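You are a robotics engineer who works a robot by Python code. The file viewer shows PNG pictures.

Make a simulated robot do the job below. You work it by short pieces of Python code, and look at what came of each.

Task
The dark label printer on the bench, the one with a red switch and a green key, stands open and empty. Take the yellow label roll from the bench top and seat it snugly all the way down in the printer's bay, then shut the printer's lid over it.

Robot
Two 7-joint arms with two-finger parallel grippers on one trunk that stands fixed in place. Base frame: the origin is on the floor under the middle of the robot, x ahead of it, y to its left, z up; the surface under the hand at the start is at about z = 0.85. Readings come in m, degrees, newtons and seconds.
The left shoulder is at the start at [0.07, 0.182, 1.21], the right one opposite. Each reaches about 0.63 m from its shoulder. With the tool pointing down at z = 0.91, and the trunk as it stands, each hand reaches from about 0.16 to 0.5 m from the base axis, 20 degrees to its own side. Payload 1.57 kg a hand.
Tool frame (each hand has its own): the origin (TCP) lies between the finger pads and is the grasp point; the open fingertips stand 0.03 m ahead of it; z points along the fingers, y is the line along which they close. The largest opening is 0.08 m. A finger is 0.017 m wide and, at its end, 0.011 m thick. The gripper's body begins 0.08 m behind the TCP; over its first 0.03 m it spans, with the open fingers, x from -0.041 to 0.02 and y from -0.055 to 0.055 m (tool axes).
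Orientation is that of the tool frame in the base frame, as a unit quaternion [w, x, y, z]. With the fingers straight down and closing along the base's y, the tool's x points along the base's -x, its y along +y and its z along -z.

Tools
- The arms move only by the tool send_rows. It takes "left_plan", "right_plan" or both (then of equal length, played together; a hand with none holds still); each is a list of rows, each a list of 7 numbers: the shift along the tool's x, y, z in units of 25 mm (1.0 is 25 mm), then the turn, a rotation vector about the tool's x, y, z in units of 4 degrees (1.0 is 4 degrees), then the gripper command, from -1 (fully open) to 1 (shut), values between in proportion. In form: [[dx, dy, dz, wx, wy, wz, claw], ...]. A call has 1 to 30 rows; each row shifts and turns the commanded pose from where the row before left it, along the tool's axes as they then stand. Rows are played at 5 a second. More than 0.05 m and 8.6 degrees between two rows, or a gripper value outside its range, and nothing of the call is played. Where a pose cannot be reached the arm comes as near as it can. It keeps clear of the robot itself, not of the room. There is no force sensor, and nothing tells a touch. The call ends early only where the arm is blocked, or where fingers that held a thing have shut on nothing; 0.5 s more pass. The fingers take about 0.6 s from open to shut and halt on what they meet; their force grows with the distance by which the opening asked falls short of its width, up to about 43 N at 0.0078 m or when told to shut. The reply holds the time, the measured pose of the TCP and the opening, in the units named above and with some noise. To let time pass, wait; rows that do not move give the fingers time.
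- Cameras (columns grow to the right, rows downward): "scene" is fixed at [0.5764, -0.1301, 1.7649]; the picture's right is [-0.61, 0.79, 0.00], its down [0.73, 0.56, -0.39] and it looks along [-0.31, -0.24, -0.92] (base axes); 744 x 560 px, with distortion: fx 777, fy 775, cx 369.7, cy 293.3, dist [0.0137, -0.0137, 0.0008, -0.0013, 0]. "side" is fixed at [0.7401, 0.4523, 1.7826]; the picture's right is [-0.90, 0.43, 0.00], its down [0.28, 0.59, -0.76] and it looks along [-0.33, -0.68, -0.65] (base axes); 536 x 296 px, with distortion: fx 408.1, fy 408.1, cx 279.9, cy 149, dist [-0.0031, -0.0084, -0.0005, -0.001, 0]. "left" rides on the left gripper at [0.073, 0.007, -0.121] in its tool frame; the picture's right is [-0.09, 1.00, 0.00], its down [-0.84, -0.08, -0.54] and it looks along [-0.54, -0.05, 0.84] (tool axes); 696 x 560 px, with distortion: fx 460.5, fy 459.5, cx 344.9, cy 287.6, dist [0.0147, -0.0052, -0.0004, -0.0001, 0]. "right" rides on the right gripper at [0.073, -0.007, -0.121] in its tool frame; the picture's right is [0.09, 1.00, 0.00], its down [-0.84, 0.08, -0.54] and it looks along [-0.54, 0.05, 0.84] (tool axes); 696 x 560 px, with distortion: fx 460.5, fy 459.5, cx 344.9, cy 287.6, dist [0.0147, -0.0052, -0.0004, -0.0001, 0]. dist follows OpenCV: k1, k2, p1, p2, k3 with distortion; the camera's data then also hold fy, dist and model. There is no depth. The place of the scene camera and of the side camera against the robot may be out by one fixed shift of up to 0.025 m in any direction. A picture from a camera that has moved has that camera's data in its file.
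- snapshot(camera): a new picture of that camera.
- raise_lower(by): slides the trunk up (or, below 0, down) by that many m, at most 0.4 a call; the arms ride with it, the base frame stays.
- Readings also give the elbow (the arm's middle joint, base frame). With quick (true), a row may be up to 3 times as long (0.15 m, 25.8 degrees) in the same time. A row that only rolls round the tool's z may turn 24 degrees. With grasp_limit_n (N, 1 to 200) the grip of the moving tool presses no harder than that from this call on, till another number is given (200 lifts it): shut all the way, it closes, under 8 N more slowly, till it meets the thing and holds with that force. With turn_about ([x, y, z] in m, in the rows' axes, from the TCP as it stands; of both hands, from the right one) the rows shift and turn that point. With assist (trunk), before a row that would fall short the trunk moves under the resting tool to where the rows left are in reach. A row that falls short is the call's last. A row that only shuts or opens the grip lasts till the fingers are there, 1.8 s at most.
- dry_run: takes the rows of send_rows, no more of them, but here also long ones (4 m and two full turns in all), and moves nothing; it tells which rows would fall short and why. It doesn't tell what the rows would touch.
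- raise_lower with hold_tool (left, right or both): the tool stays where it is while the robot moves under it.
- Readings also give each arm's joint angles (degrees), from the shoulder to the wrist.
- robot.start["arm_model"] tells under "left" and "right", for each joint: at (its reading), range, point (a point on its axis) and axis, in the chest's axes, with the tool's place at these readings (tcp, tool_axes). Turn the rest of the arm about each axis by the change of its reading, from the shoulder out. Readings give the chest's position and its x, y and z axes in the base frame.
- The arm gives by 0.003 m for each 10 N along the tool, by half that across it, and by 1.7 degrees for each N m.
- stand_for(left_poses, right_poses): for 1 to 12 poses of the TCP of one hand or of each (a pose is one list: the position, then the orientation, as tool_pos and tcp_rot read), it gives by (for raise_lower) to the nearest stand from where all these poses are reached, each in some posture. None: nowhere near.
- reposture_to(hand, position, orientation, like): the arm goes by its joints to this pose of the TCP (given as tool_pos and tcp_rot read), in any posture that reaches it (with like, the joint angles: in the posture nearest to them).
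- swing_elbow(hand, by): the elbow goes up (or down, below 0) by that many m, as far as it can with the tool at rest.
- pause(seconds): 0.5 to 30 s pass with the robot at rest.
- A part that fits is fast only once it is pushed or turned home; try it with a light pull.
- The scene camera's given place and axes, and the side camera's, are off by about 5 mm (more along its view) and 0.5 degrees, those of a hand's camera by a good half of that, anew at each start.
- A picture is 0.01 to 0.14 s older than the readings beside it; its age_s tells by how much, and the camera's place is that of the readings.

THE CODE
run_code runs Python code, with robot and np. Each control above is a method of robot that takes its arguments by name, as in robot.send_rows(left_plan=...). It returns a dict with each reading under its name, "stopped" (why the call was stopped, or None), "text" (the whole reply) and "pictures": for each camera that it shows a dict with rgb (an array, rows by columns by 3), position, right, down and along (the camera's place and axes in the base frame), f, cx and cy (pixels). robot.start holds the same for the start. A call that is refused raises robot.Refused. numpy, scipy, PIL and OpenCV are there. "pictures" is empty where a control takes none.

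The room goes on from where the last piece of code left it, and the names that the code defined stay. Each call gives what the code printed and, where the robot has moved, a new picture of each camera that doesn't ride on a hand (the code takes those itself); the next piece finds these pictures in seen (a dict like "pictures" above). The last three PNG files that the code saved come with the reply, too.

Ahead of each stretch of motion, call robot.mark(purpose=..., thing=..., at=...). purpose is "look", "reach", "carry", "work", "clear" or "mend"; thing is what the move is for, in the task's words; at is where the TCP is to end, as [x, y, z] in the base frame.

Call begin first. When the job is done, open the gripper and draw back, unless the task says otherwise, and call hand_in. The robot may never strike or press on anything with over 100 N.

Request:
begin()

```text
The code runs in /workdir/runs/start0.
clock: 0.0
left_tool_pos: [0.3281, -0.0307, 1.2051]
left_tcp_rot: [0.0, 0.0, 1.0, 0.0]
left_width: 0.0802
left_joint angles: [137.6, -6.4, -105.8, 57.6, -39.6, 99.7, -118.4]
left_elbow: [0.2202, 0.135, 1.3652]
right_tool_pos: [0.2753, -0.3857, 1.1672]
right_tcp_rot: [0.001, 0.0, 1.0, 0.0]
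right_width: 0.0801
right_joint angles: [118.0, -3.9, 76.5, 89.6, 61.4, 103.8, 87.4]
right_elbow: [0.263, -0.1891, 1.3201]
trunk travel left (down, up): [-0.848, 0.092]
chest position: [0.0036, -0.0015, 1.2111]
chest axes: [[1.0, 0.0, -0.0025], [0.0, 1.0, 0.0016], [0.0025, -0.0016, 1.0]]
at 0 s; pictures: scene, side
```

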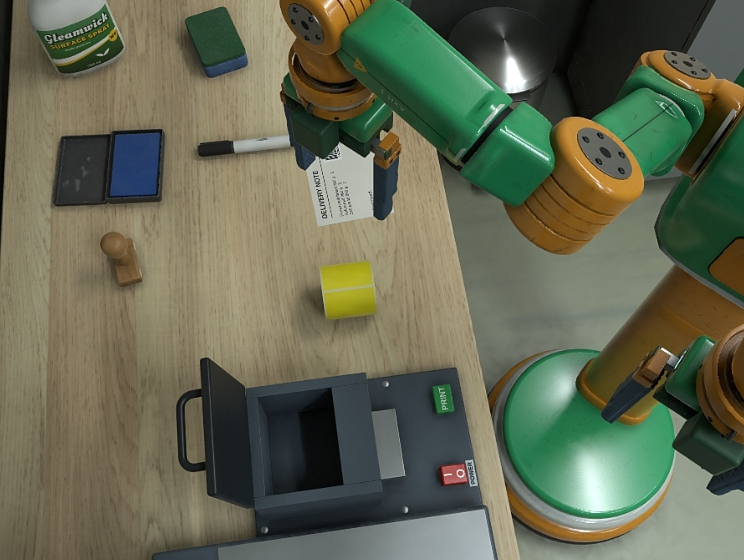

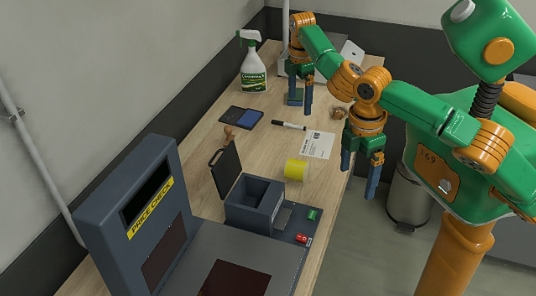

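```python
import cv2, json
from PIL import Image
s=robot.start
for k,v in s.items():
    if k!='pictures': print(k, v)
for c,p in s['pictures'].items():
    print(c,{k:v for k,v in p.items() if k!='rgb'})
P0={}
for c in ['scene','side','left','right']:
    r=robot.snapshot(camera=c)
    P0[c]=r['pictures'][c]
    print(c,{k:v for k,v in P0[c].items() if k!='rgb'})
Image.fromarray(P0['left']['rgb']).save('l.png')
Image.fromarray(P0['right']['rgb']).save('r.png')
Image.fromarray(P0['scene']['rgb']).crop((150,230,520,560)).resize((1110,990),Image.LANCZOS).save('s.png')
```

```text
stopped None
text clock: 0.0
left_tool_pos: [0.3281, -0.0307, 1.2051]
left_tcp_rot: [0.0, 0.0, 1.0, 0.0]
left_width: 0.0802
left_joint angles: [137.6, -6.4, -105.8, 57.6, -39.6, 99.7, -118.4]
left_elbow: [0.2202, 0.135, 1.3652]
right_tool_pos: [0.2753, -0.3857, 1.1672]
right_tcp_rot: [0.001, 0.0, 1.0, 0.0]
right_width: 0.0801
right_joint angles: [118.0, -3.9, 76.5, 89.6, 61.4, 103.8, 87.4]
right_elbow: [0.263, -0.1891, 1.3201]
trunk travel left (down, up): [-0.848, 0.092]
chest position: [0.0036, -0.0015, 1.2111]
chest axes: [[1.0, 0.0, -0.0025], [0.0, 1.0, 0.0016], [0.0025, -0.0016, 1.0]]
clock 0.0
left_tool_pos [0.3281, -0.0307, 1.2051]
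left_tcp_rot [0.0, 0.0, 1.0, 0.0]
left_width 0.0802
left_joint angles [137.6, -6.4, -105.8, 57.6, -39.6, 99.7, -118.4]
left_elbow [0.2202, 0.135, 1.3652]
right_tool_pos [0.2753, -0.3857, 1.1672]
right_tcp_rot [0.001, 0.0, 1.0, 0.0]
right_width 0.0801
right_joint angles [118.0, -3.9, 76.5, 89.6, 61.4, 103.8, 87.4]
right_elbow [0.263, -0.1891, 1.3201]
trunk travel left (down, up) [-0.848, 0.092]
chest position [0.0036, -0.0015, 1.2111]
chest axes [[1.0, 0.0, -0.0025], [0.0, 1.0, 0.0016], [0.0025, -0.0016, 1.0]]
arm_model {'left': {'at': [137.55, -6.4, -105.83, 57.59, -39.6, 99.73, -118.35], 'range': [[-66.0, 170.0], [-23.0, 147.0], [-147.0, 147.0], [2.0, 144.0], [-164.0, 164.0], [-115.0, 115.0], [-172.0, 172.0]], 'point': [[0.067, 0.1317, -0.0002], [0.067, 0.1839, -0.0003], [0.1108, 0.1767, 0.0479], [0.216, 0.1384, 0.1544], [0.2572, 0.0919, 0.1826], [0.3214, -0.0269, 0.2064], [0.3216, -0.0271, 0.1514]], 'axis': [[0.0, -1.0, 0.0016], [-0.7396, 0.0011, 0.6731], [-0.6689, 0.1103, -0.7351], [0.732, 0.2701, -0.6255], [-0.4679, 0.8666, -0.1733], [0.8797, 0.4755, 0.0029], [-0.0047, 0.0025, 1.0]], 'slides': [False, False, False, False, False, False, False], 'tcp': [0.3224, -0.0274, -0.0036], 'tool_axes': [[-1.0, -0.0007, -0.0047], [-0.0007, 1.0, -0.0025], [0.0047, -0.0025, -1.0]]}, 'right': {'at': [118.03, -3.88, 76.53, 89.56, 61.36, 103.78, 87.38], 'range': [[-66.0, 170.0], [-23.0, 147.0], [-147.0, 147.0], [2.0, 144.0], [-164.0, 164.0], [-115.0, 115.0], [-172.0, 172.0]], 'point': [[0.067, -0.1279, 0.0002], [0.067, -0.1801, 0.0003], [0.1246, -0.1757, 0.0311], [0.2579, -0.1869, 0.1084], [0.2747, -0.2478, 0.1345], [0.2685, -0.3807, 0.1676], [0.2687, -0.3808, 0.1126]], 'axis': [[0.0, -1.0, 0.0016], [0.4722, -0.0014, -0.8815], [0.8795, 0.0684, 0.471], [0.4731, -0.2337, -0.8495], [-0.0453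, -0.9694, 0.2414], [0.999, -0.0456, 0.0046], [0.0044, -0.0035, -1.0]], 'slides': [False, False, False, False, False, False, False], 'tcp': [0.2694, -0.3814, -0.0424], 'tool_axes': [[-1.0, -0.0001, -0.0044], [-0.0001, 1.0, -0.0035], [0.0044, -0.0035, -1.0]]}}
scene {'position': array([ 0.5764, -0.1301,  1.7649]), 'right': array([-0.6084,  0.7936,  0.    ]), 'down': array([ 0.732 ,  0.5612, -0.3864]), 'along': array([-0.3067, -0.2351, -0.9223]), 'f': 777.0, 'cx': 369.7, 'cy': 293.3, 'fy': 775.0, 'dist': array([ 0.0137, -0.0137,  0.0008, -0.0013,  0.    ]), 'model': 'radial', 'age_s': 0.091}
right {'position': array([ 0.2032, -0.3916,  1.2877]), 'right': array([-9.300e-02,  9.956e-01, -1.000e-04]), 'down': array([0.8368, 0.0782, 0.5419]), 'along': array([ 0.5396,  0.0502, -0.8404]), 'f': 460.5, 'cx': 344.9, 'cy': 287.6, 'fy': 459.5, 'dist': array([ 0.0147, -0.0052, -0.0004, -0.0001,  0.    ]), 'model': 'radial', 'age_s': 0.078}
left {'position': array([ 0.2544, -0.0226,  1.3263]), 'right': array([0.0929, 0.9957, 0.0019]), 'down': array([ 0.8373, -0.0791,  0.541 ]), 'along': array([ 0.5388, -0.0487, -0.8411]), 'f': 460.5, 'cx': 344.9, 'cy': 287.6, 'fy': 459.5, 'dist': array([ 0.0147, -0.0052, -0.0004, -0.0001,  0.    ]), 'model': 'radial', 'age_s': 0.07}
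side {'position': array([0.7401, 0.4523, 1.7826]), 'right': array([-0.9005,  0.4349,  0.    ]), 'down': array([ 0.2827,  0.5854, -0.7598]), 'along': array([-0.3305, -0.6842, -0.6501]), 'f': 408.1, 'cx': 279.9, 'cy': 149.0, 'fy': 408.1, 'dist': array([-0.0031, -0.0084, -0.0005, -0.001 ,  0.    ]), 'model': 'radial', 'age_s': 0.079}
scene {'position': array([ 0.5764, -0.1301,  1.7649]), 'right': array([-0.6084,  0.7936,  0.    ]), 'down': array([ 0.732 ,  0.5612, -0.3864]), 'along': array([-0.3067, -0.2351, -0.9223]), 'f': 777.0, 'cx': 369.7, 'cy': 293.3, 'fy': 775.0, 'dist': array([ 0.0137, -0.0137,  0.0008, -0.0013,  0.    ]), 'model': 'radial', 'age_s': 0.091}
side {'position': array([0.7401, 0.4523, 1.7826]), 'right': array([-0.9005,  0.4349,  0.    ]), 'down': array([ 0.2827,  0.5854, -0.7598]), 'along': array([-0.3305, -0.6842, -0.6501]), 'f': 408.1, 'cx': 279.9, 'cy': 149.0, 'fy': 408.1, 'dist': array([-0.0031, -0.0084, -0.0005, -0.001 ,  0.    ]), 'model': 'radial', 'age_s': 0.079}
left {'position': array([ 0.2544, -0.0226,  1.3263]), 'right': array([0.0929, 0.9957, 0.0019]), 'down': array([ 0.8373, -0.0791,  0.541 ]), 'along': array([ 0.5388, -0.0487, -0.8411]), 'f': 460.5, 'cx': 344.9, 'cy': 287.6, 'fy': 459.5, 'dist': array([ 0.0147, -0.0052, -0.0004, -0.0001,  0.    ]), 'model': 'radial', 'age_s': 0.07}
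right {'position': array([ 0.2032, -0.3916,  1.2877]), 'right': array([-9.300e-02,  9.956e-01, -1.000e-04]), 'down': array([0.8368, 0.0782, 0.5419]), 'along': array([ 0.5396,  0.0502, -0.8404]), 'f': 460.5, 'cx': 344.9, 'cy': 287.6, 'fy': 459.5, 'dist': array([ 0.0147, -0.0052, -0.0004, -0.0001,  0.    ]), 'model': 'radial', 'age_s': 0.078}
at 0 s; pictures: l.png, r.png, s.png
```

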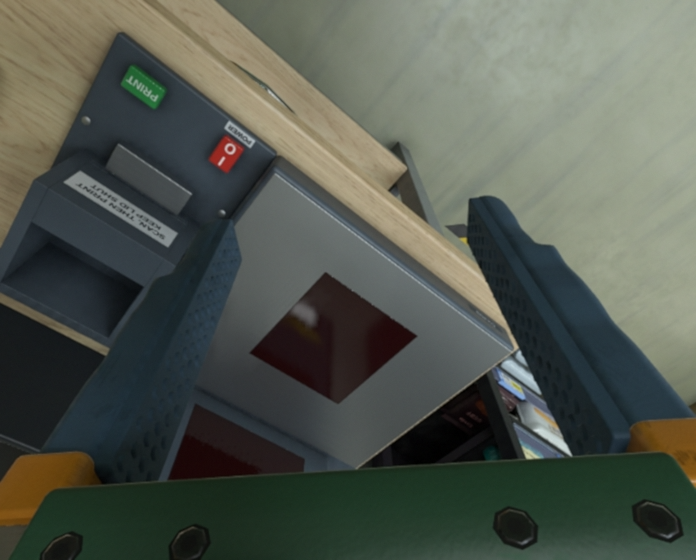

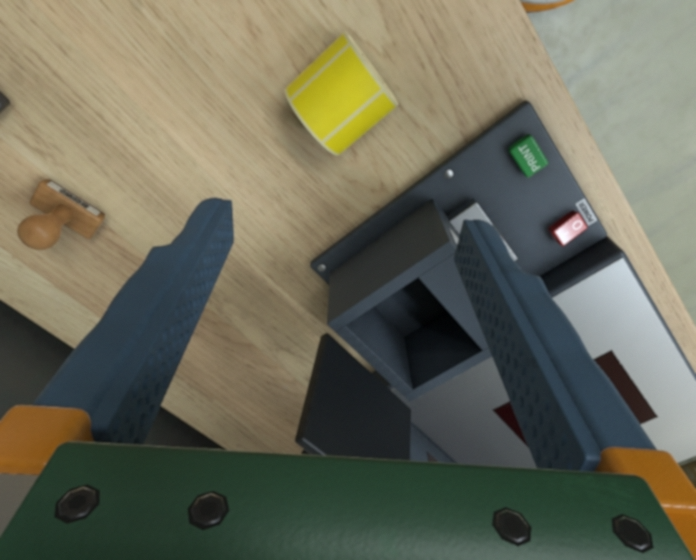

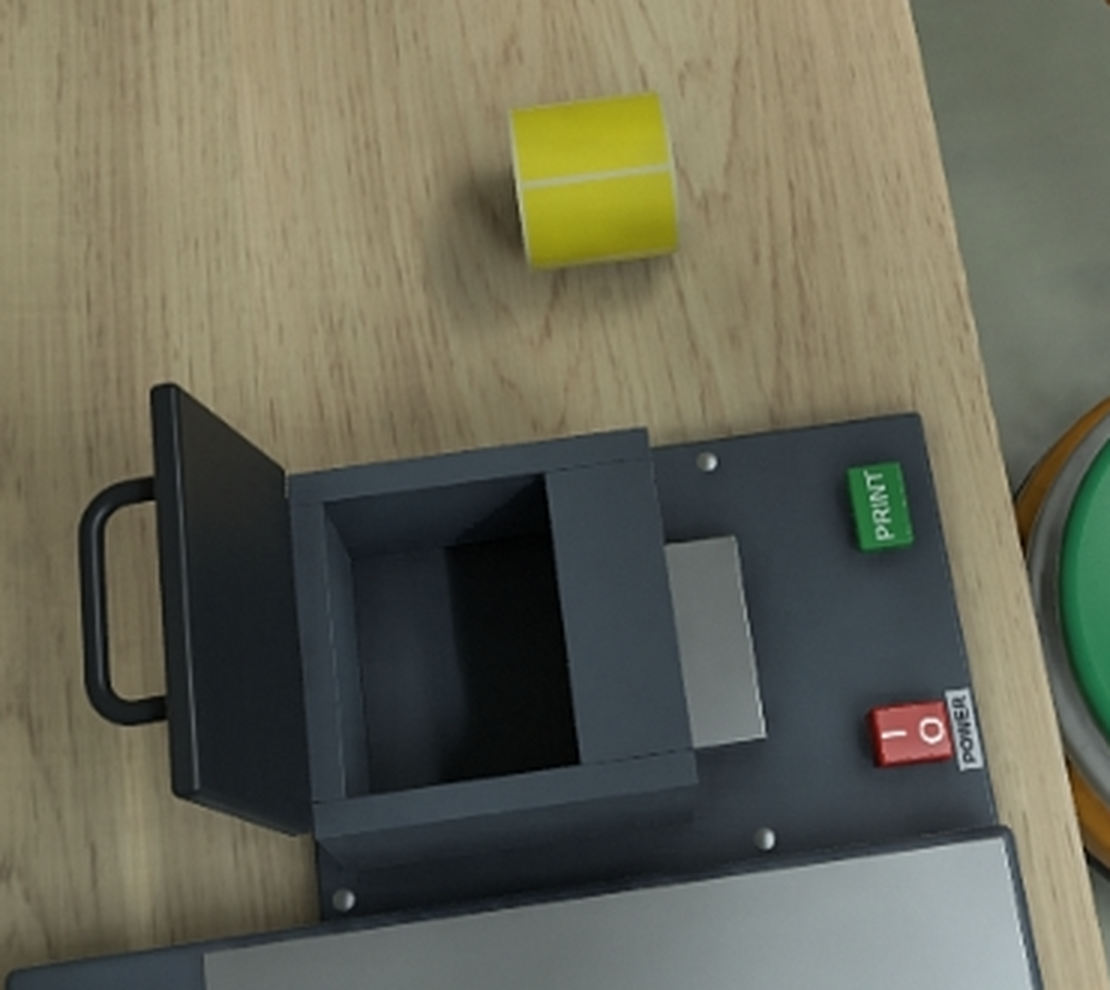

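```python
from scipy.spatial.transform import Rotation as Rot
from scipy.optimize import least_squares
from PIL import ImageDraw
def snap(c,n=4):
    ps=[robot.snapshot(camera=c)['pictures'][c] for _ in range(n)]
    p=dict(ps[-1]); p['rgb']=np.mean([q['rgb'].astype(float) for q in ps],0).round().astype(np.uint8)
    for k in ['position','right','down','along']: p[k]=np.mean([q[k] for q in ps],0)
    return p
def KR(p):
    K=np.array([[p['f'],0,p['cx']],[0,p['fy'],p['cy']],[0,0,1]]); R=np.array([p['right'],p['down'],p['along']]); return K,R
def ray(p,uv):
    K,R=KR(p); x=cv2.undistortPoints(np.array([[uv]],float),K,np.array(p['dist'],float))[0,0]
    d=R.T@np.array([x[0],x[1],1]); return np.array(p['position']),d/np.linalg.norm(d)
def proj(p,X):
    K,R=KR(p); X=np.atleast_2d(X).astype(float); Xc=(X-p['position'])@R.T
    return cv2.projectPoints(Xc,np.zeros(3),np.zeros(3),K,np.array(p['dist'],float))[0][:,0]
def onz(p,uv,z):
    o,d=ray(p,uv); return o+d*(z-o[2])/d[2]
def tri(obs):
    A=np.zeros((3,3));b=np.zeros(3)
    for p,uv in obs:
        o,d=ray(p,uv);M=np.eye(3)-np.outer(d,d);A+=M;b+=M@o
    X=np.linalg.solve(A,b); return X,[np.round(proj(p,X)[0]-uv,1) for p,uv in obs]
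def crop(p,box,sc,name,gamma=1.0,pts=None,lines=None,grid=20):
    a=p['rgb'].astype(float)/255; a=(a**gamma*255).astype(np.uint8)
    im=Image.fromarray(a).crop(box).resize(((box[2]-box[0])*sc,(box[3]-box[1])*sc),Image.BICUBIC)
    d=ImageDraw.Draw(im)
    T=lambda u,v:((u-box[0]+.5)*sc,(v-box[1]+.5)*sc)
    for u in range((box[0]//grid+1)*grid,box[2],grid):
        x,_=T(u,0); d.line([x,0,x,8],fill='red'); d.text((x+2,8),str(u),fill='red')
        for v in range((box[1]//grid+1)*grid,box[3],grid):
            x,y=T(u,v); d.point([(x,y),(x+1,y),(x,y+1),(x-1,y),(x,y-1)],fill='red')
    for v in range((box[1]//grid+1)*grid,box[3],grid):
        _,y=T(0,v); d.line([0,y,8,y],fill='red'); d.text((10,y-4),str(v),fill='red')
    if pts is not None:
        for u,v in pts:
            x,y=T(u,v); d.ellipse([x-2,y-2,x+2,y+2],outline='cyan')
    if lines is not None:
        for L in lines:
            d.line([T(*q) for q in L],fill='cyan')
    im.save(name)
for c in ['scene','side','left','right']: P0[c]=snap(c,6)
crop(P0['scene'],(165,340,505,560),4,'a.png',0.6)
crop(P0['right'],(280,80,640,470),3,'b.png',0.6)
crop(P0['left'],(0,10,300,400),3,'c.png',0.6)
print(robot.snapshot(camera='scene')['text'])
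```

```text
taken
at 0 s; pictures: a.png, b.png, c.png
```

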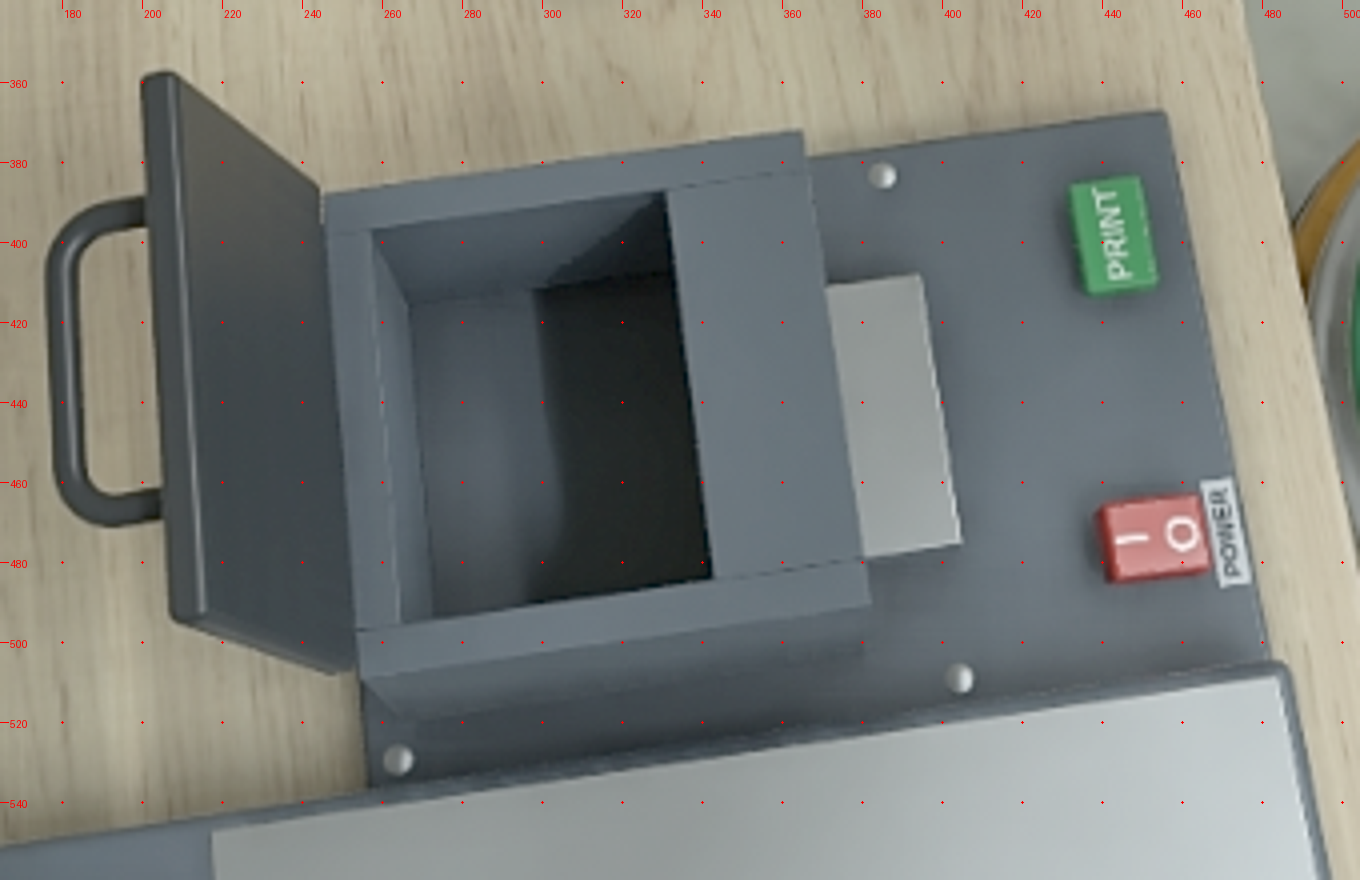

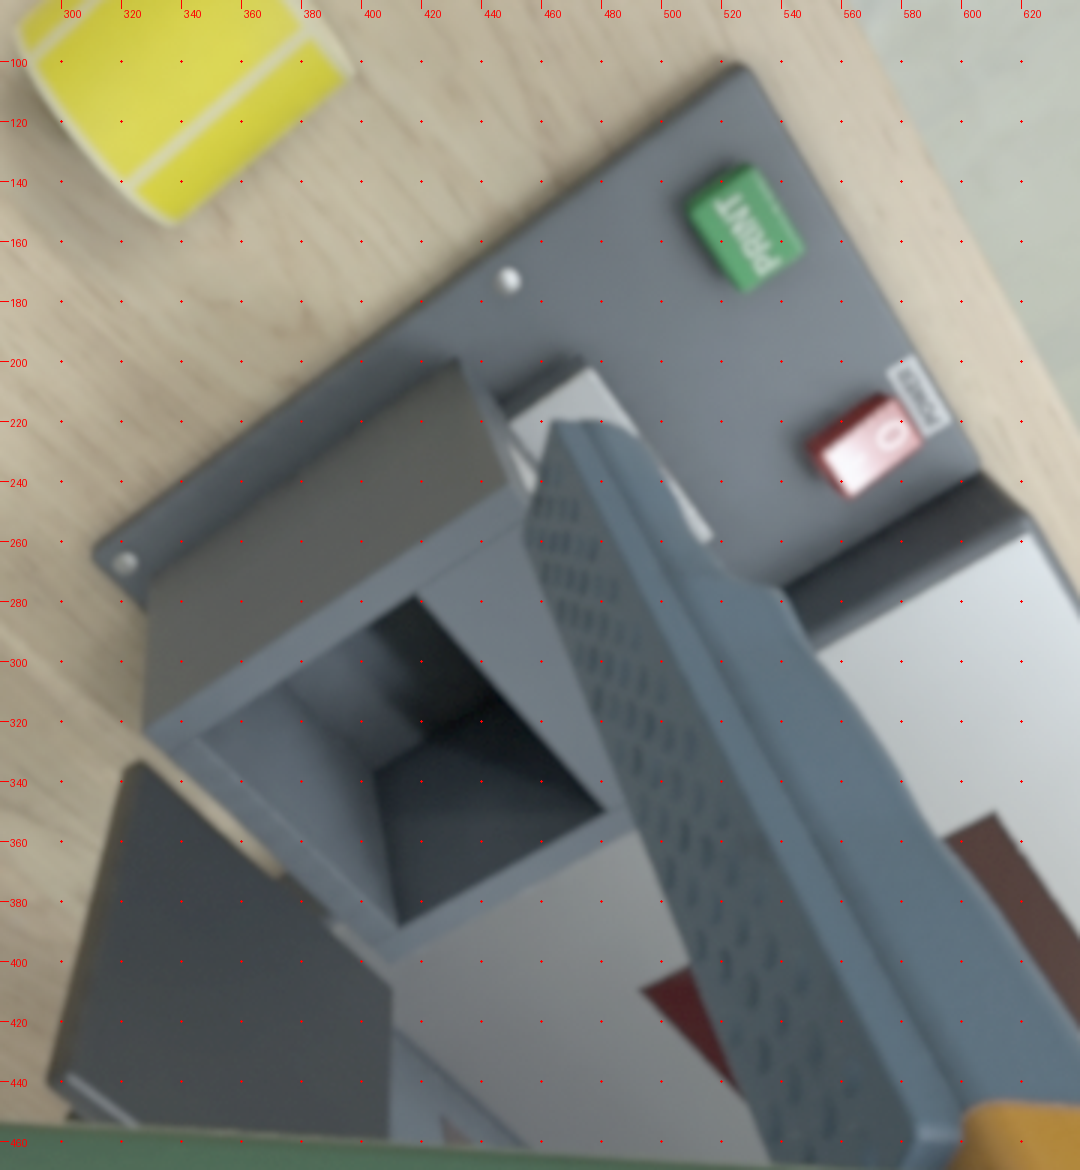

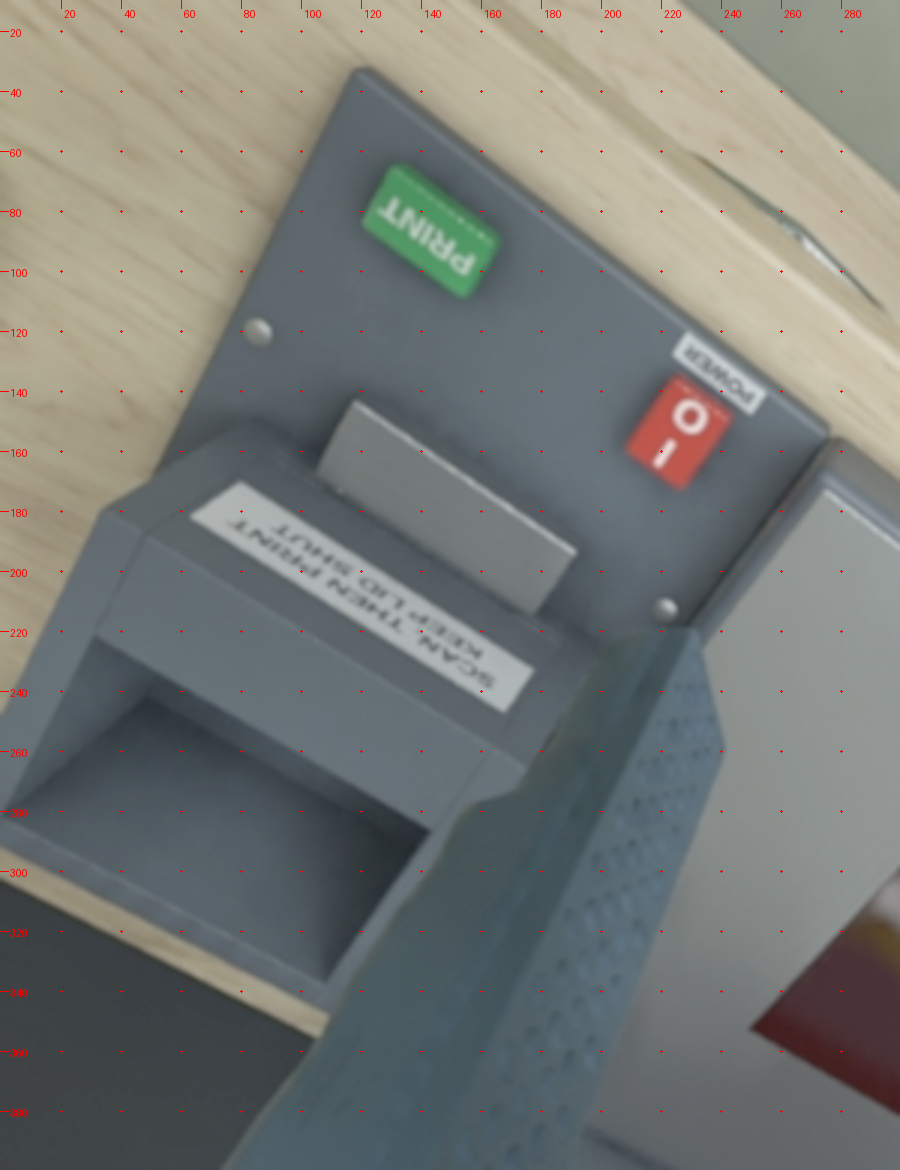

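```python
crop(P0['side'],(195,125,335,255),8,'a.png',0.6,grid=10)
crop(P0['right'],(270,20,420,170),6,'b.png',1,grid=10)
crop(P0['scene'],(300,245,395,335),10,'c.png',1,grid=10)
```

```text
at 0 s; pictures: a.png, b.png, c.png
```

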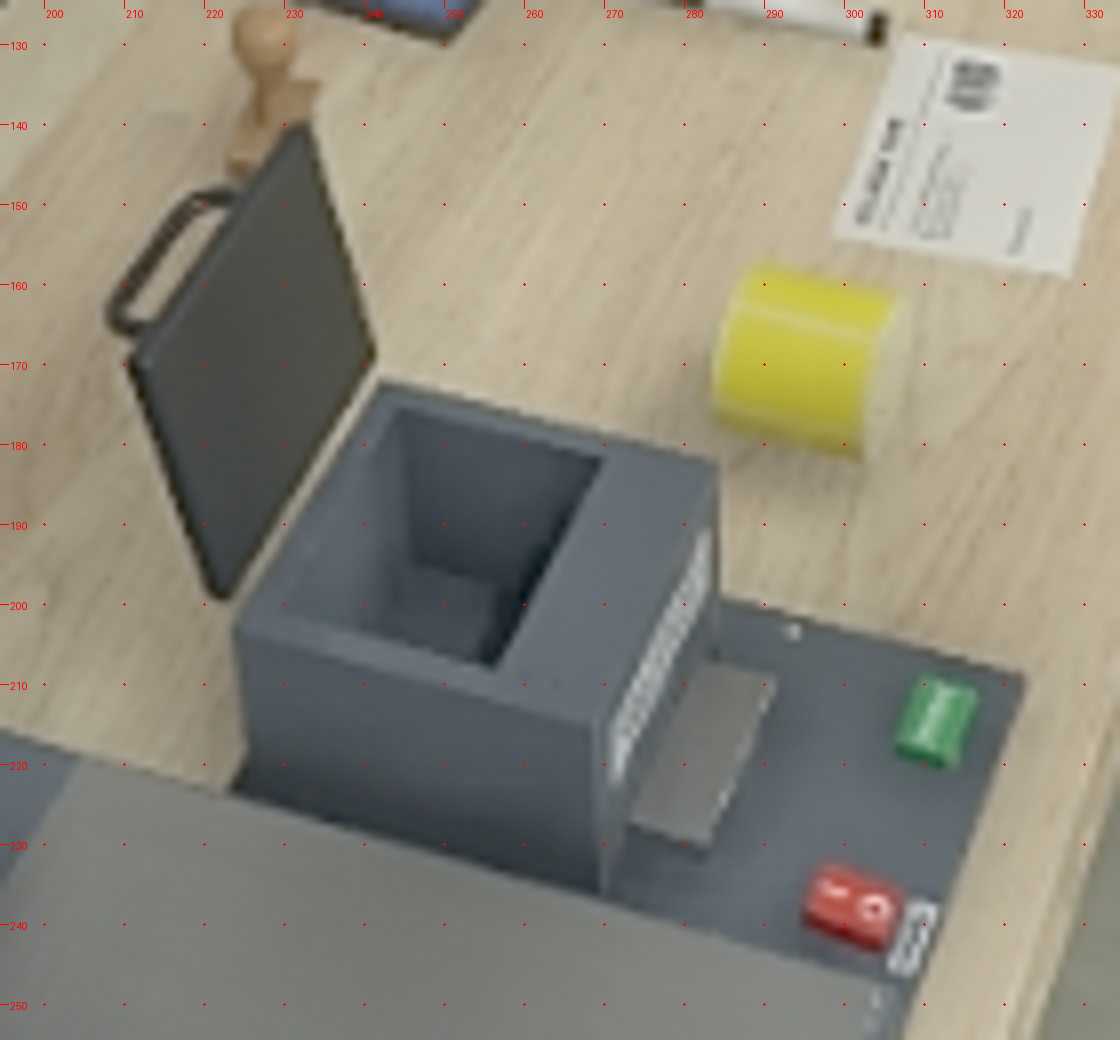

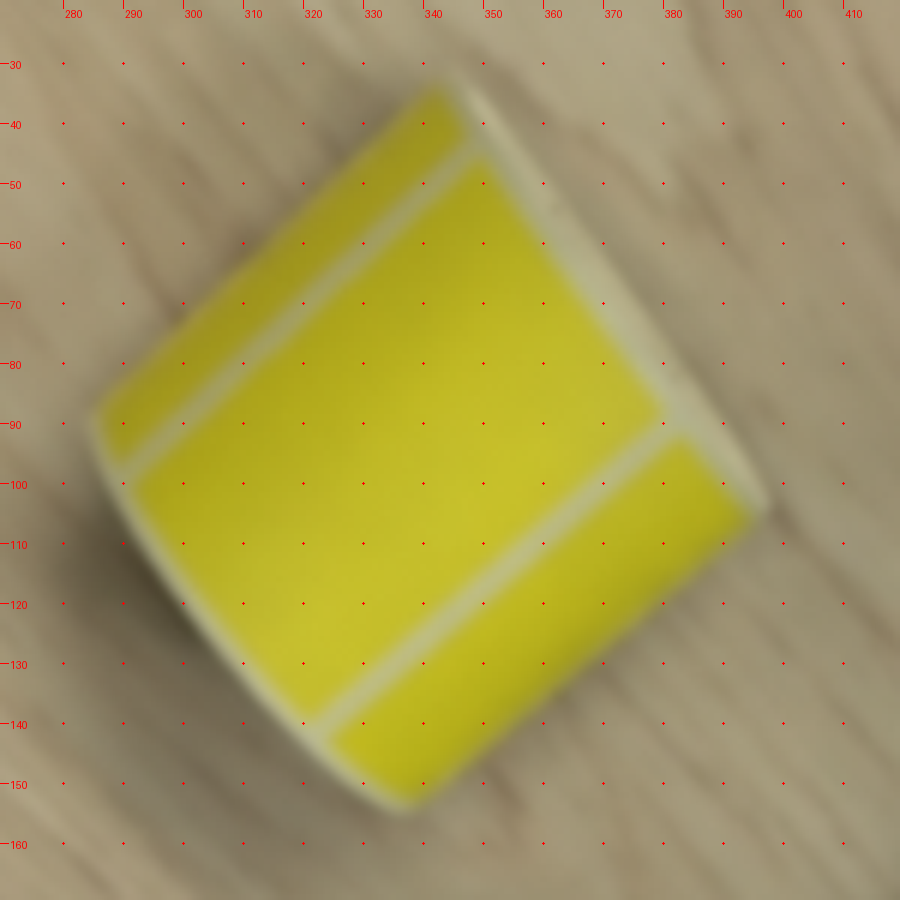

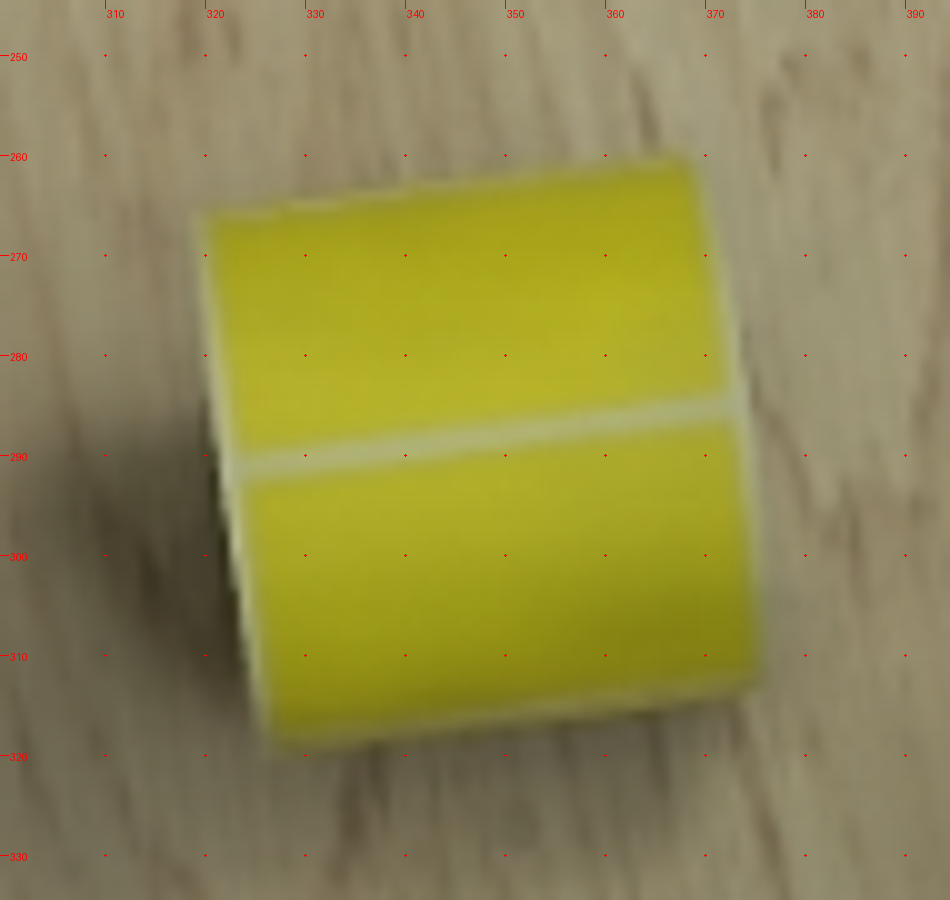

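```python
def cv_(box,sc): return lambda x,y:(box[0]+x/sc-.5,box[1]+y/sc-.5)
S=cv_((165,340),4);R_=cv_((280,80),3);L=cv_((0,10),3);D=cv_((195,125),8);R2=cv_((270,20),6);S2=cv_((300,245),10)
obs={
'bBR':dict(scene=S(371,229),right=R_(191,738),left=L(3,815),side=D(398,407)),
'bFR':dict(scene=S(667,190),right=R_(415,594),left=L(96,636),side=D(604,459)),
'bFL':dict(scene=S(712,578),right=R_(607,811),left=L(431,831),side=D(496,667)),
'bBL':dict(scene=S(401,624),right=R_(399,928),left=L(326,984)),
'oBR':dict(scene=S(324,194),right=R_(143,731),side=D(381,380)),
'oFR':dict(scene=S(803,130),right=R_(508,484),left=L(103,511),side=D(718,463)),
'oFL':dict(scene=S(871,603),left=L(527,767),side=D(597,720)),
'oBL':dict(scene=S(361,678),right=R_(390,965),side=D(235,627)),
's1':dict(scene=S(882,175),right=R_(509,280),left=L(258,331),side=D(794,630)),
's2':dict(scene=S(959,678),left=L(665,609)),
't1':dict(scene=S(919,274),right=R_(591,367),left=L(356,400),side=D(778,679)),
't2':dict(scene=S(962,543),right=R_(714,540),left=L(577,551),side=D(708,845)),
'O':dict(scene=S(1182,535),right=R_(893,436),left=L(690,416),side=D(875,908)),
'fBR':dict(scene=S(411,305),left=L(150,695),side=D(413,565)),
'sc':dict(scene=S(1281,675),right=R_(1029,533),left=L(826,490)),
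'st1':dict(scene=S2(232,470),right=R2(315,735)),
'st2':dict(scene=S2(738,405),right=R2(678,420)),
}
def adj(p,x):
    q=dict(p); Rm=Rot.from_rotvec(x[3:6]).as_matrix(); K,R=KR(p)
    q['position']=np.array(p['position'])+R.T@x[:3]; Rn=Rm@R
    q['right'],q['down'],q['along']=Rn; return q
cams=['scene','side','left','right']
views={c:(c,P0[c]) for c in cams}
def BA(obs,views):
    names=list(obs)
    X0=np.array([tri([(views[v][1],np.array(uv)) for v,uv in obs[n].items()])[0] for n in names])
    def mk(x):
        out={}
        for v,(c,p) in views.items():
            i=cams.index(c); q=adj(p,x[6*i:6*i+6])
            if c in('scene','side'): q['position']=q['position']+x[24:27]
            out[v]=q
        return out
    def res(x):
        V=mk(x); X=x[27:].reshape(-1,3); r=[]
        for n,Xi in zip(names,X):
            for v,uv in obs[n].items(): r+=list((proj(V[v],Xi)[0]-uv)/0.6)
        for i,c in enumerate(cams):
            k=1 if i<2 else .6
            r+=list(x[6*i:6*i+3]/(np.array([.004,.004,.006])*k)); r+=list(x[6*i+3:6*i+6]/(np.radians(.4)*k))
        r+=list(x[24:27]/.012)
        return np.array(r)
    sol=least_squares(res,np.r_[np.zeros(27),X0.ravel()],x_scale=.001,loss='soft_l1')
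    return sol,mk(sol.x),dict(zip(names,sol.x[27:].reshape(-1,3)))
sol,V,X=BA(obs,views)
np.set_printoptions(precision=4,suppress=True,linewidth=150)
print(sol.cost,sol.x[:24].reshape(4,6),sol.x[24:27])
for n in X: print(n,X[n],[np.round(proj(V[v],X[n])[0]-uv,1) for v,uv in obs[n].items()])
for a,b in [('bBR','bFR'),('bBL','bFL'),('bFR','bFL'),('bBR','bBL'),('oBR','oFR'),('oBL','oFL'),('oFR','oFL'),('oBR','oBL'),('st1','st2')]:
    d=X[b]-X[a]; print(a,b,np.linalg.norm(d),np.degrees(np.arctan2(d[1],d[0])))
```

```text
10.638845895078251 [[ 0.0002 -0.0029 -0.0007 -0.0065 -0.0065 -0.0012]
 [-0.0006  0.0011 -0.0011  0.0011  0.0016  0.0019]
 [-0.0005  0.0005  0.0017  0.0013 -0.0002  0.0016]
 [ 0.0008 -0.0003 -0.0006  0.0007 -0.0005  0.    ]] [-0.0073 -0.0043  0.0075]
bBR [ 0.4575 -0.3677  0.9542] [array([-0.8, -0.3]), array([ 0.8, -0.7]), array([0. , 0.4]), array([-0.1, -0. ])]
bFR [ 0.4004 -0.3099  0.955 ] [array([-0.3, -0. ]), array([ 0.2, -0.2]), array([0. , 0.2]), array([ 0.2, -0. ])]
bFL [ 0.4745 -0.2357  0.9549] [array([ 0.1, -0.1]), array([-0.1,  0.2]), array([ 0.1, -0.1]), array([0.1, 0.2])]
bBL [ 0.5321 -0.292   0.9543] [array([0.3, 0.1]), array([-0.4,  0.4]), array([-0. , -0.3])]
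oBR [ 0.4574 -0.3832  0.9539] [array([0.2, 0.1]), array([-0.2,  0.1]), array([0.1, 0.1])]
oFR [ 0.3643 -0.291   0.9544] [array([-0.4, -0. ]), array([0.1, 0.1]), array([ 0. , -0.2]), array([ 0.1, -0. ])]
oFL [ 0.4546 -0.1991  0.9547] [array([ 0.2, -0. ]), array([-0.2,  0.1]), array([-0.2,  0.6])]
oBL [ 0.5486 -0.2917  0.9548] [array([-0. , -0.1]), array([ 0.1, -0. ]), array([-0.4,  0.1])]
s1 [ 0.3378 -0.2798  0.8643] [array([ 0.5, -0.3]), array([-0.4,  0.4]), array([ 0.3, -0.1]), array([-0.1, -0.1])]
s2 [ 0.4439 -0.1738  0.8638] [array([-0., -0.]), array([0., 0.])]
t1 [ 0.3591 -0.2508  0.8763] [array([0.3, 0.1]), array([-0.2,  0.1]), array([-0.1, -0. ]), array([0., 0.])]
t2 [ 0.4152 -0.1943  0.8775] [array([0.2, 0.3]), array([ 0. , -0.7]), array([-0.1,  0.5]), array([-0. , -0.4])]
O [ 0.3743 -0.1461  0.8742] [array([ 0. , -0.2]), array([-0.1, -0.1]), array([0.2, 0.2]), array([ 0.2, -0.1])]
fBR [ 0.4568 -0.3653  0.8722] [array([-0. ,  0.1]), array([-0.1, -0. ]), array([ 0.1, -0.1])]
sc [ 0.3946 -0.1027  0.8962] [array([-0.5,  0.4]), array([0.3, 0.2]), array([-0.2, -0.6])]
st1 [ 0.3054 -0.3995  0.9166] [array([0.2, 0.1]), array([-0.1,  0.1])]
st2 [ 0.2622 -0.3568  0.9173] [array([-0.3, -0. ]), array([ 0.1, -0.1])]
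bBR bFR 0.08123189181725568 134.66906096157078
bBL bFL 0.0804602195408244 135.65938164307704
bFR bFL 0.10489453635508038 44.999685476966974
bBR bBL 0.10629250035574934 45.4165554117737
oBR oFR 0.13097589572060087 135.27543382105563
oBL oFL 0.1319766001061803 135.41072244469802
oFR oFL 0.12892975899861084 45.51479794275834
oBR oBL 0.12924393096263848 45.07018100660649
st1 st2 0.06074857681816343 135.3073625302867
at 0 s; pictures: none, as the robot has not moved
```

```python
B=np.mean([X[k] for k in['bBR','bFR','bFL','bBL']],0); yaw=np.radians(-44.75)
U=np.array([np.cos(yaw),np.sin(yaw),0]);W=np.array([-U[1],U[0],0]);Z=np.array([0,0,1.])
def toP(x): d=np.array(x)-B; return np.array([d@U,d@W,x[2]])
def frP(u,v,z): q=B+u*U+v*W; q[2]=z; return q
print(B)
for n in X: print(n,toP(X[n]))
for n,o in {'TRi':dict(scene=S(177,73),side=D(309,121),right=R_(66,1075)),'TLi':dict(scene=S(205,619),side=D(143,366)),
 'BRi':dict(scene=S(321,187),side=D(377,357),right=R_(142,760)),'BLi':dict(scene=S(355,668),side=D(224,603),right=R_(393,990)),
 'TRo':dict(scene=S(141,76),right=R_(48,1085)),
 'hR':dict(scene=S(146,211),side=D(238,196)),'hL':dict(scene=S(162,503),side=D(155,332)),
 'hcR':dict(scene=S(78,232),side=D(196,200)),'hcL':dict(scene=S(82,500),side=D(115,320))}.items():
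    x,e=tri([(V[c],np.array(uv)) for c,uv in o.items()]); print(n,toP(x),e)
crop(P0['scene'],(165,345,285,520),7,'a.png',0.5,grid=10)
crop(P0['scene'],(245,375,360,510),8,'b.png',0.4,grid=10)
crop(P0['scene'],(265,60,420,235),6,'c.png',0.6,grid=10)
```

```text
[ 0.4661 -0.3013  0.9546]
bBR [ 0.0406 -0.0532  0.9542]
bFR [-0.0406 -0.0524  0.955 ]
bFL [-0.0402  0.0525  0.9549]
bBL [0.0403 0.0531 0.9543]
oBR [ 0.0514 -0.0643  0.9539]
oFR [-0.0795 -0.0644  0.9544]
oFL [-0.0801  0.0645  0.9547]
oBL [0.0518 0.0649 0.9548]
s1 [-0.1063 -0.075   0.8643]
s2 [-0.1056  0.0749  0.8638]
t1 [-0.1116 -0.0395  0.8763]
t2 [-0.1115  0.0402  0.8775]
O [-0.1745  0.0456  0.8742]
fBR [ 0.0384 -0.052   0.8722]
sc [-0.1906  0.0907  0.8962]
st1 [-0.045  -0.1829  0.9166]
st2 [-0.1058 -0.1829  0.9173]
TRi [ 0.0705 -0.0636  1.0718] [array([-0.8, -1.1]), array([0.2, 0.4]), array([0.4, 0.8])]
TLi [0.071  0.0653 1.072 ] [array([-0., -0.]), array([ 0., -0.])]
BRi [ 0.0516 -0.0631  0.9667] [array([-0.8, -0.4]), array([0.2, 0.1]), array([0.5, 0.1])]
BLi [0.0525 0.0644 0.9663] [array([-0.7,  0.4]), array([0.4, 0. ]), array([-0.3,  0.3])]
TRo [ 0.0781 -0.0632  1.0701] [array([0.5, 0.2]), array([-0.8,  0.3])]
hR [ 0.0822 -0.032   1.0616] [array([-1.6,  1.1]), array([ 0.7, -0.1])]
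hL [0.0821 0.0357 1.0574] [array([-0.7,  0.4]), array([ 0.3, -0. ])]
hcR [ 0.099  -0.0312  1.0555] [array([-1.1,  0.7]), array([ 0.5, -0. ])]
hcL [0.1003 0.0312 1.0532] [array([ 0., -0.]), array([ 0., -0.])]
at 0 s; pictures: a.png, b.png, c.png
```

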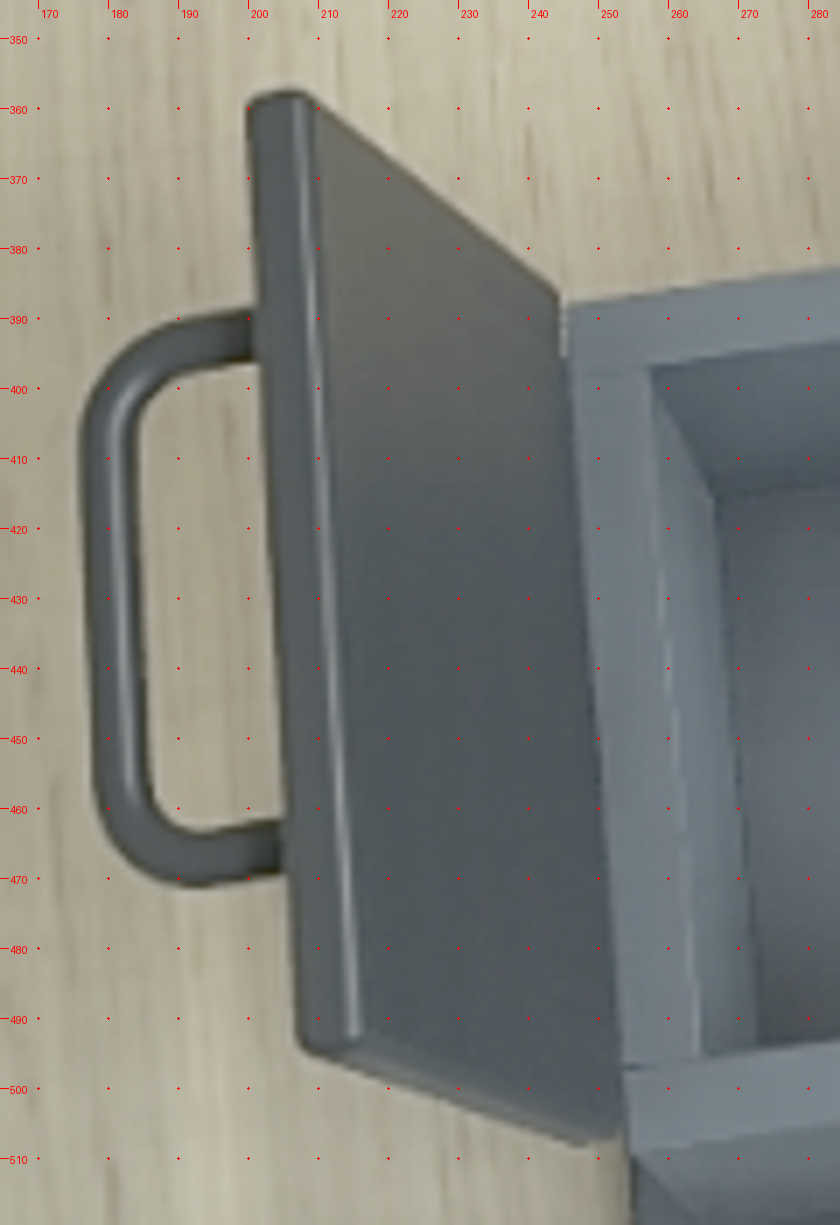

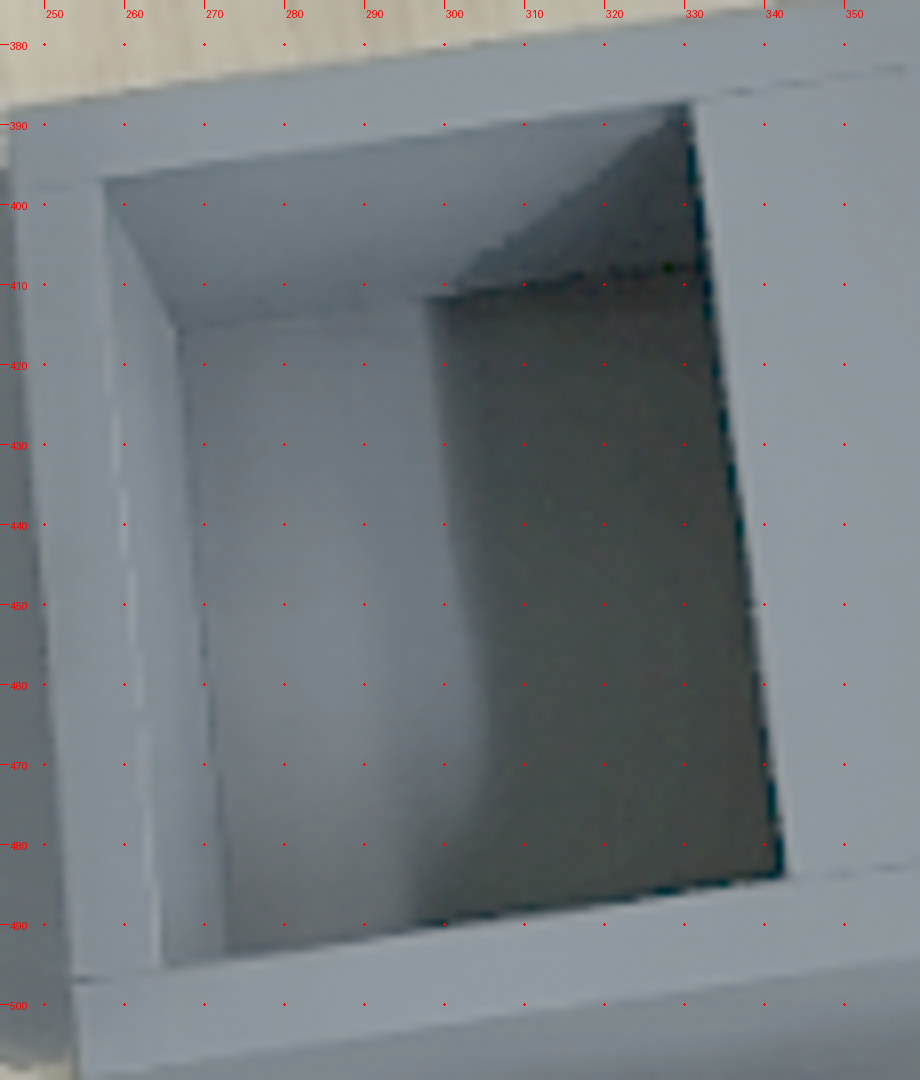

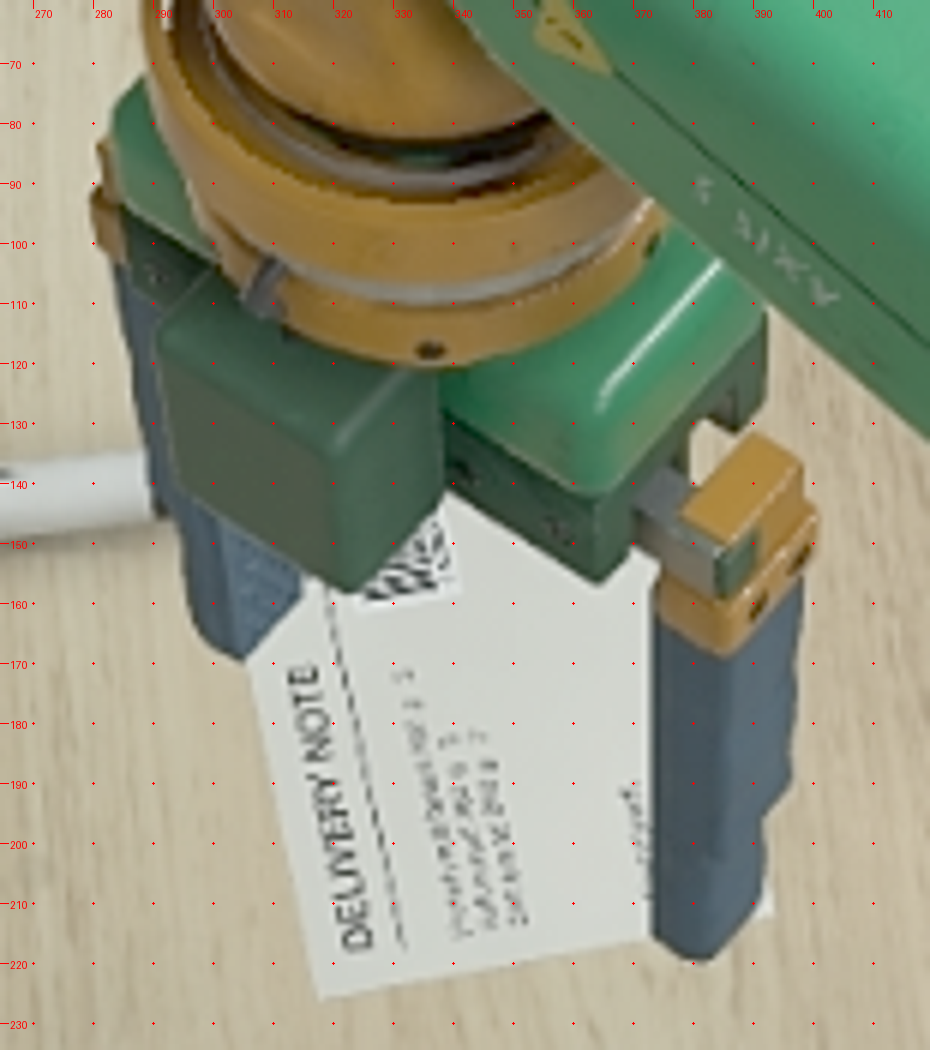

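```python
# roll silhouettes: rays tangent to the cylinder
sil=[('scene',S2(230,206)),('scene',S2(660,158)),('scene',S2(300,750)),('scene',S2(730,698)),
     ('right',R2(120,382)),('right',R2(410,105)),('right',R2(440,788)),('right',R2(730,540)),
     ('side',D(770,264)),('side',D(880,286)),('side',D(735,434)),('side',D(845,459))]
def rr(x):
    c=frP(-.075,x[0],x[1]); a=np.cos(x[3])*U+np.sin(x[3])*W; r=[]
    for v,uv in sil:
        o,d=ray(V[v],uv); n=np.cross(d,a); n/=np.linalg.norm(n); r.append(abs((c-o)@n)-x[2])
    return np.array(r)*1000
so=least_squares(rr,[-.19,.885,.032,0],x_scale=.001); print(so.x,so.fun)
def pose(r,h='right'):
    q=r[h+'_tcp_rot']; return np.array(r[h+'_tool_pos']),Rot.from_quat([q[1],q[2],q[3],q[0]])
p0,R0=pose(robot.start)
def fl(p,R,w=.04):
    Ls=[]
    for s_ in(1,-1):
        for zz in(.03,0,-.03,-.06):
            Ls.append(p+R.apply([[.0085,s_*w,zz],[-.0085,s_*w,zz],[-.0085,s_*(w+.011),zz],[.0085,s_*(w+.011),zz],[.0085,s_*w,zz]]))
    return Ls
crop(P0['scene'],(265,90,420,235),6,'a.png',0.6,grid=10,lines=[proj(V['scene'],l) for l in fl(p0,R0)])
crop(P0['right'],(0,150,696,560),2,'b.png',0.6,grid=40,lines=[proj(V['right'],l) for l in fl(p0,R0)])
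pl,Rl=pose(robot.start,'left')
crop(P0['side'],(270,50,410,215),7,'c.png',0.6,grid=10,lines=[proj(V['side'],l) for l in fl(p0,R0)+fl(pl,Rl)])
```

```text
[-0.1949  0.8857  0.0344  0.0018] [-0.312  -1.0422 -0.1868  0.2913 -0.1297 -0.3262 -0.3712 -0.7209  0.3637  1.5801  0.7487  0.105 ]
at 0 s; pictures: a.png, b.png, c.png
```

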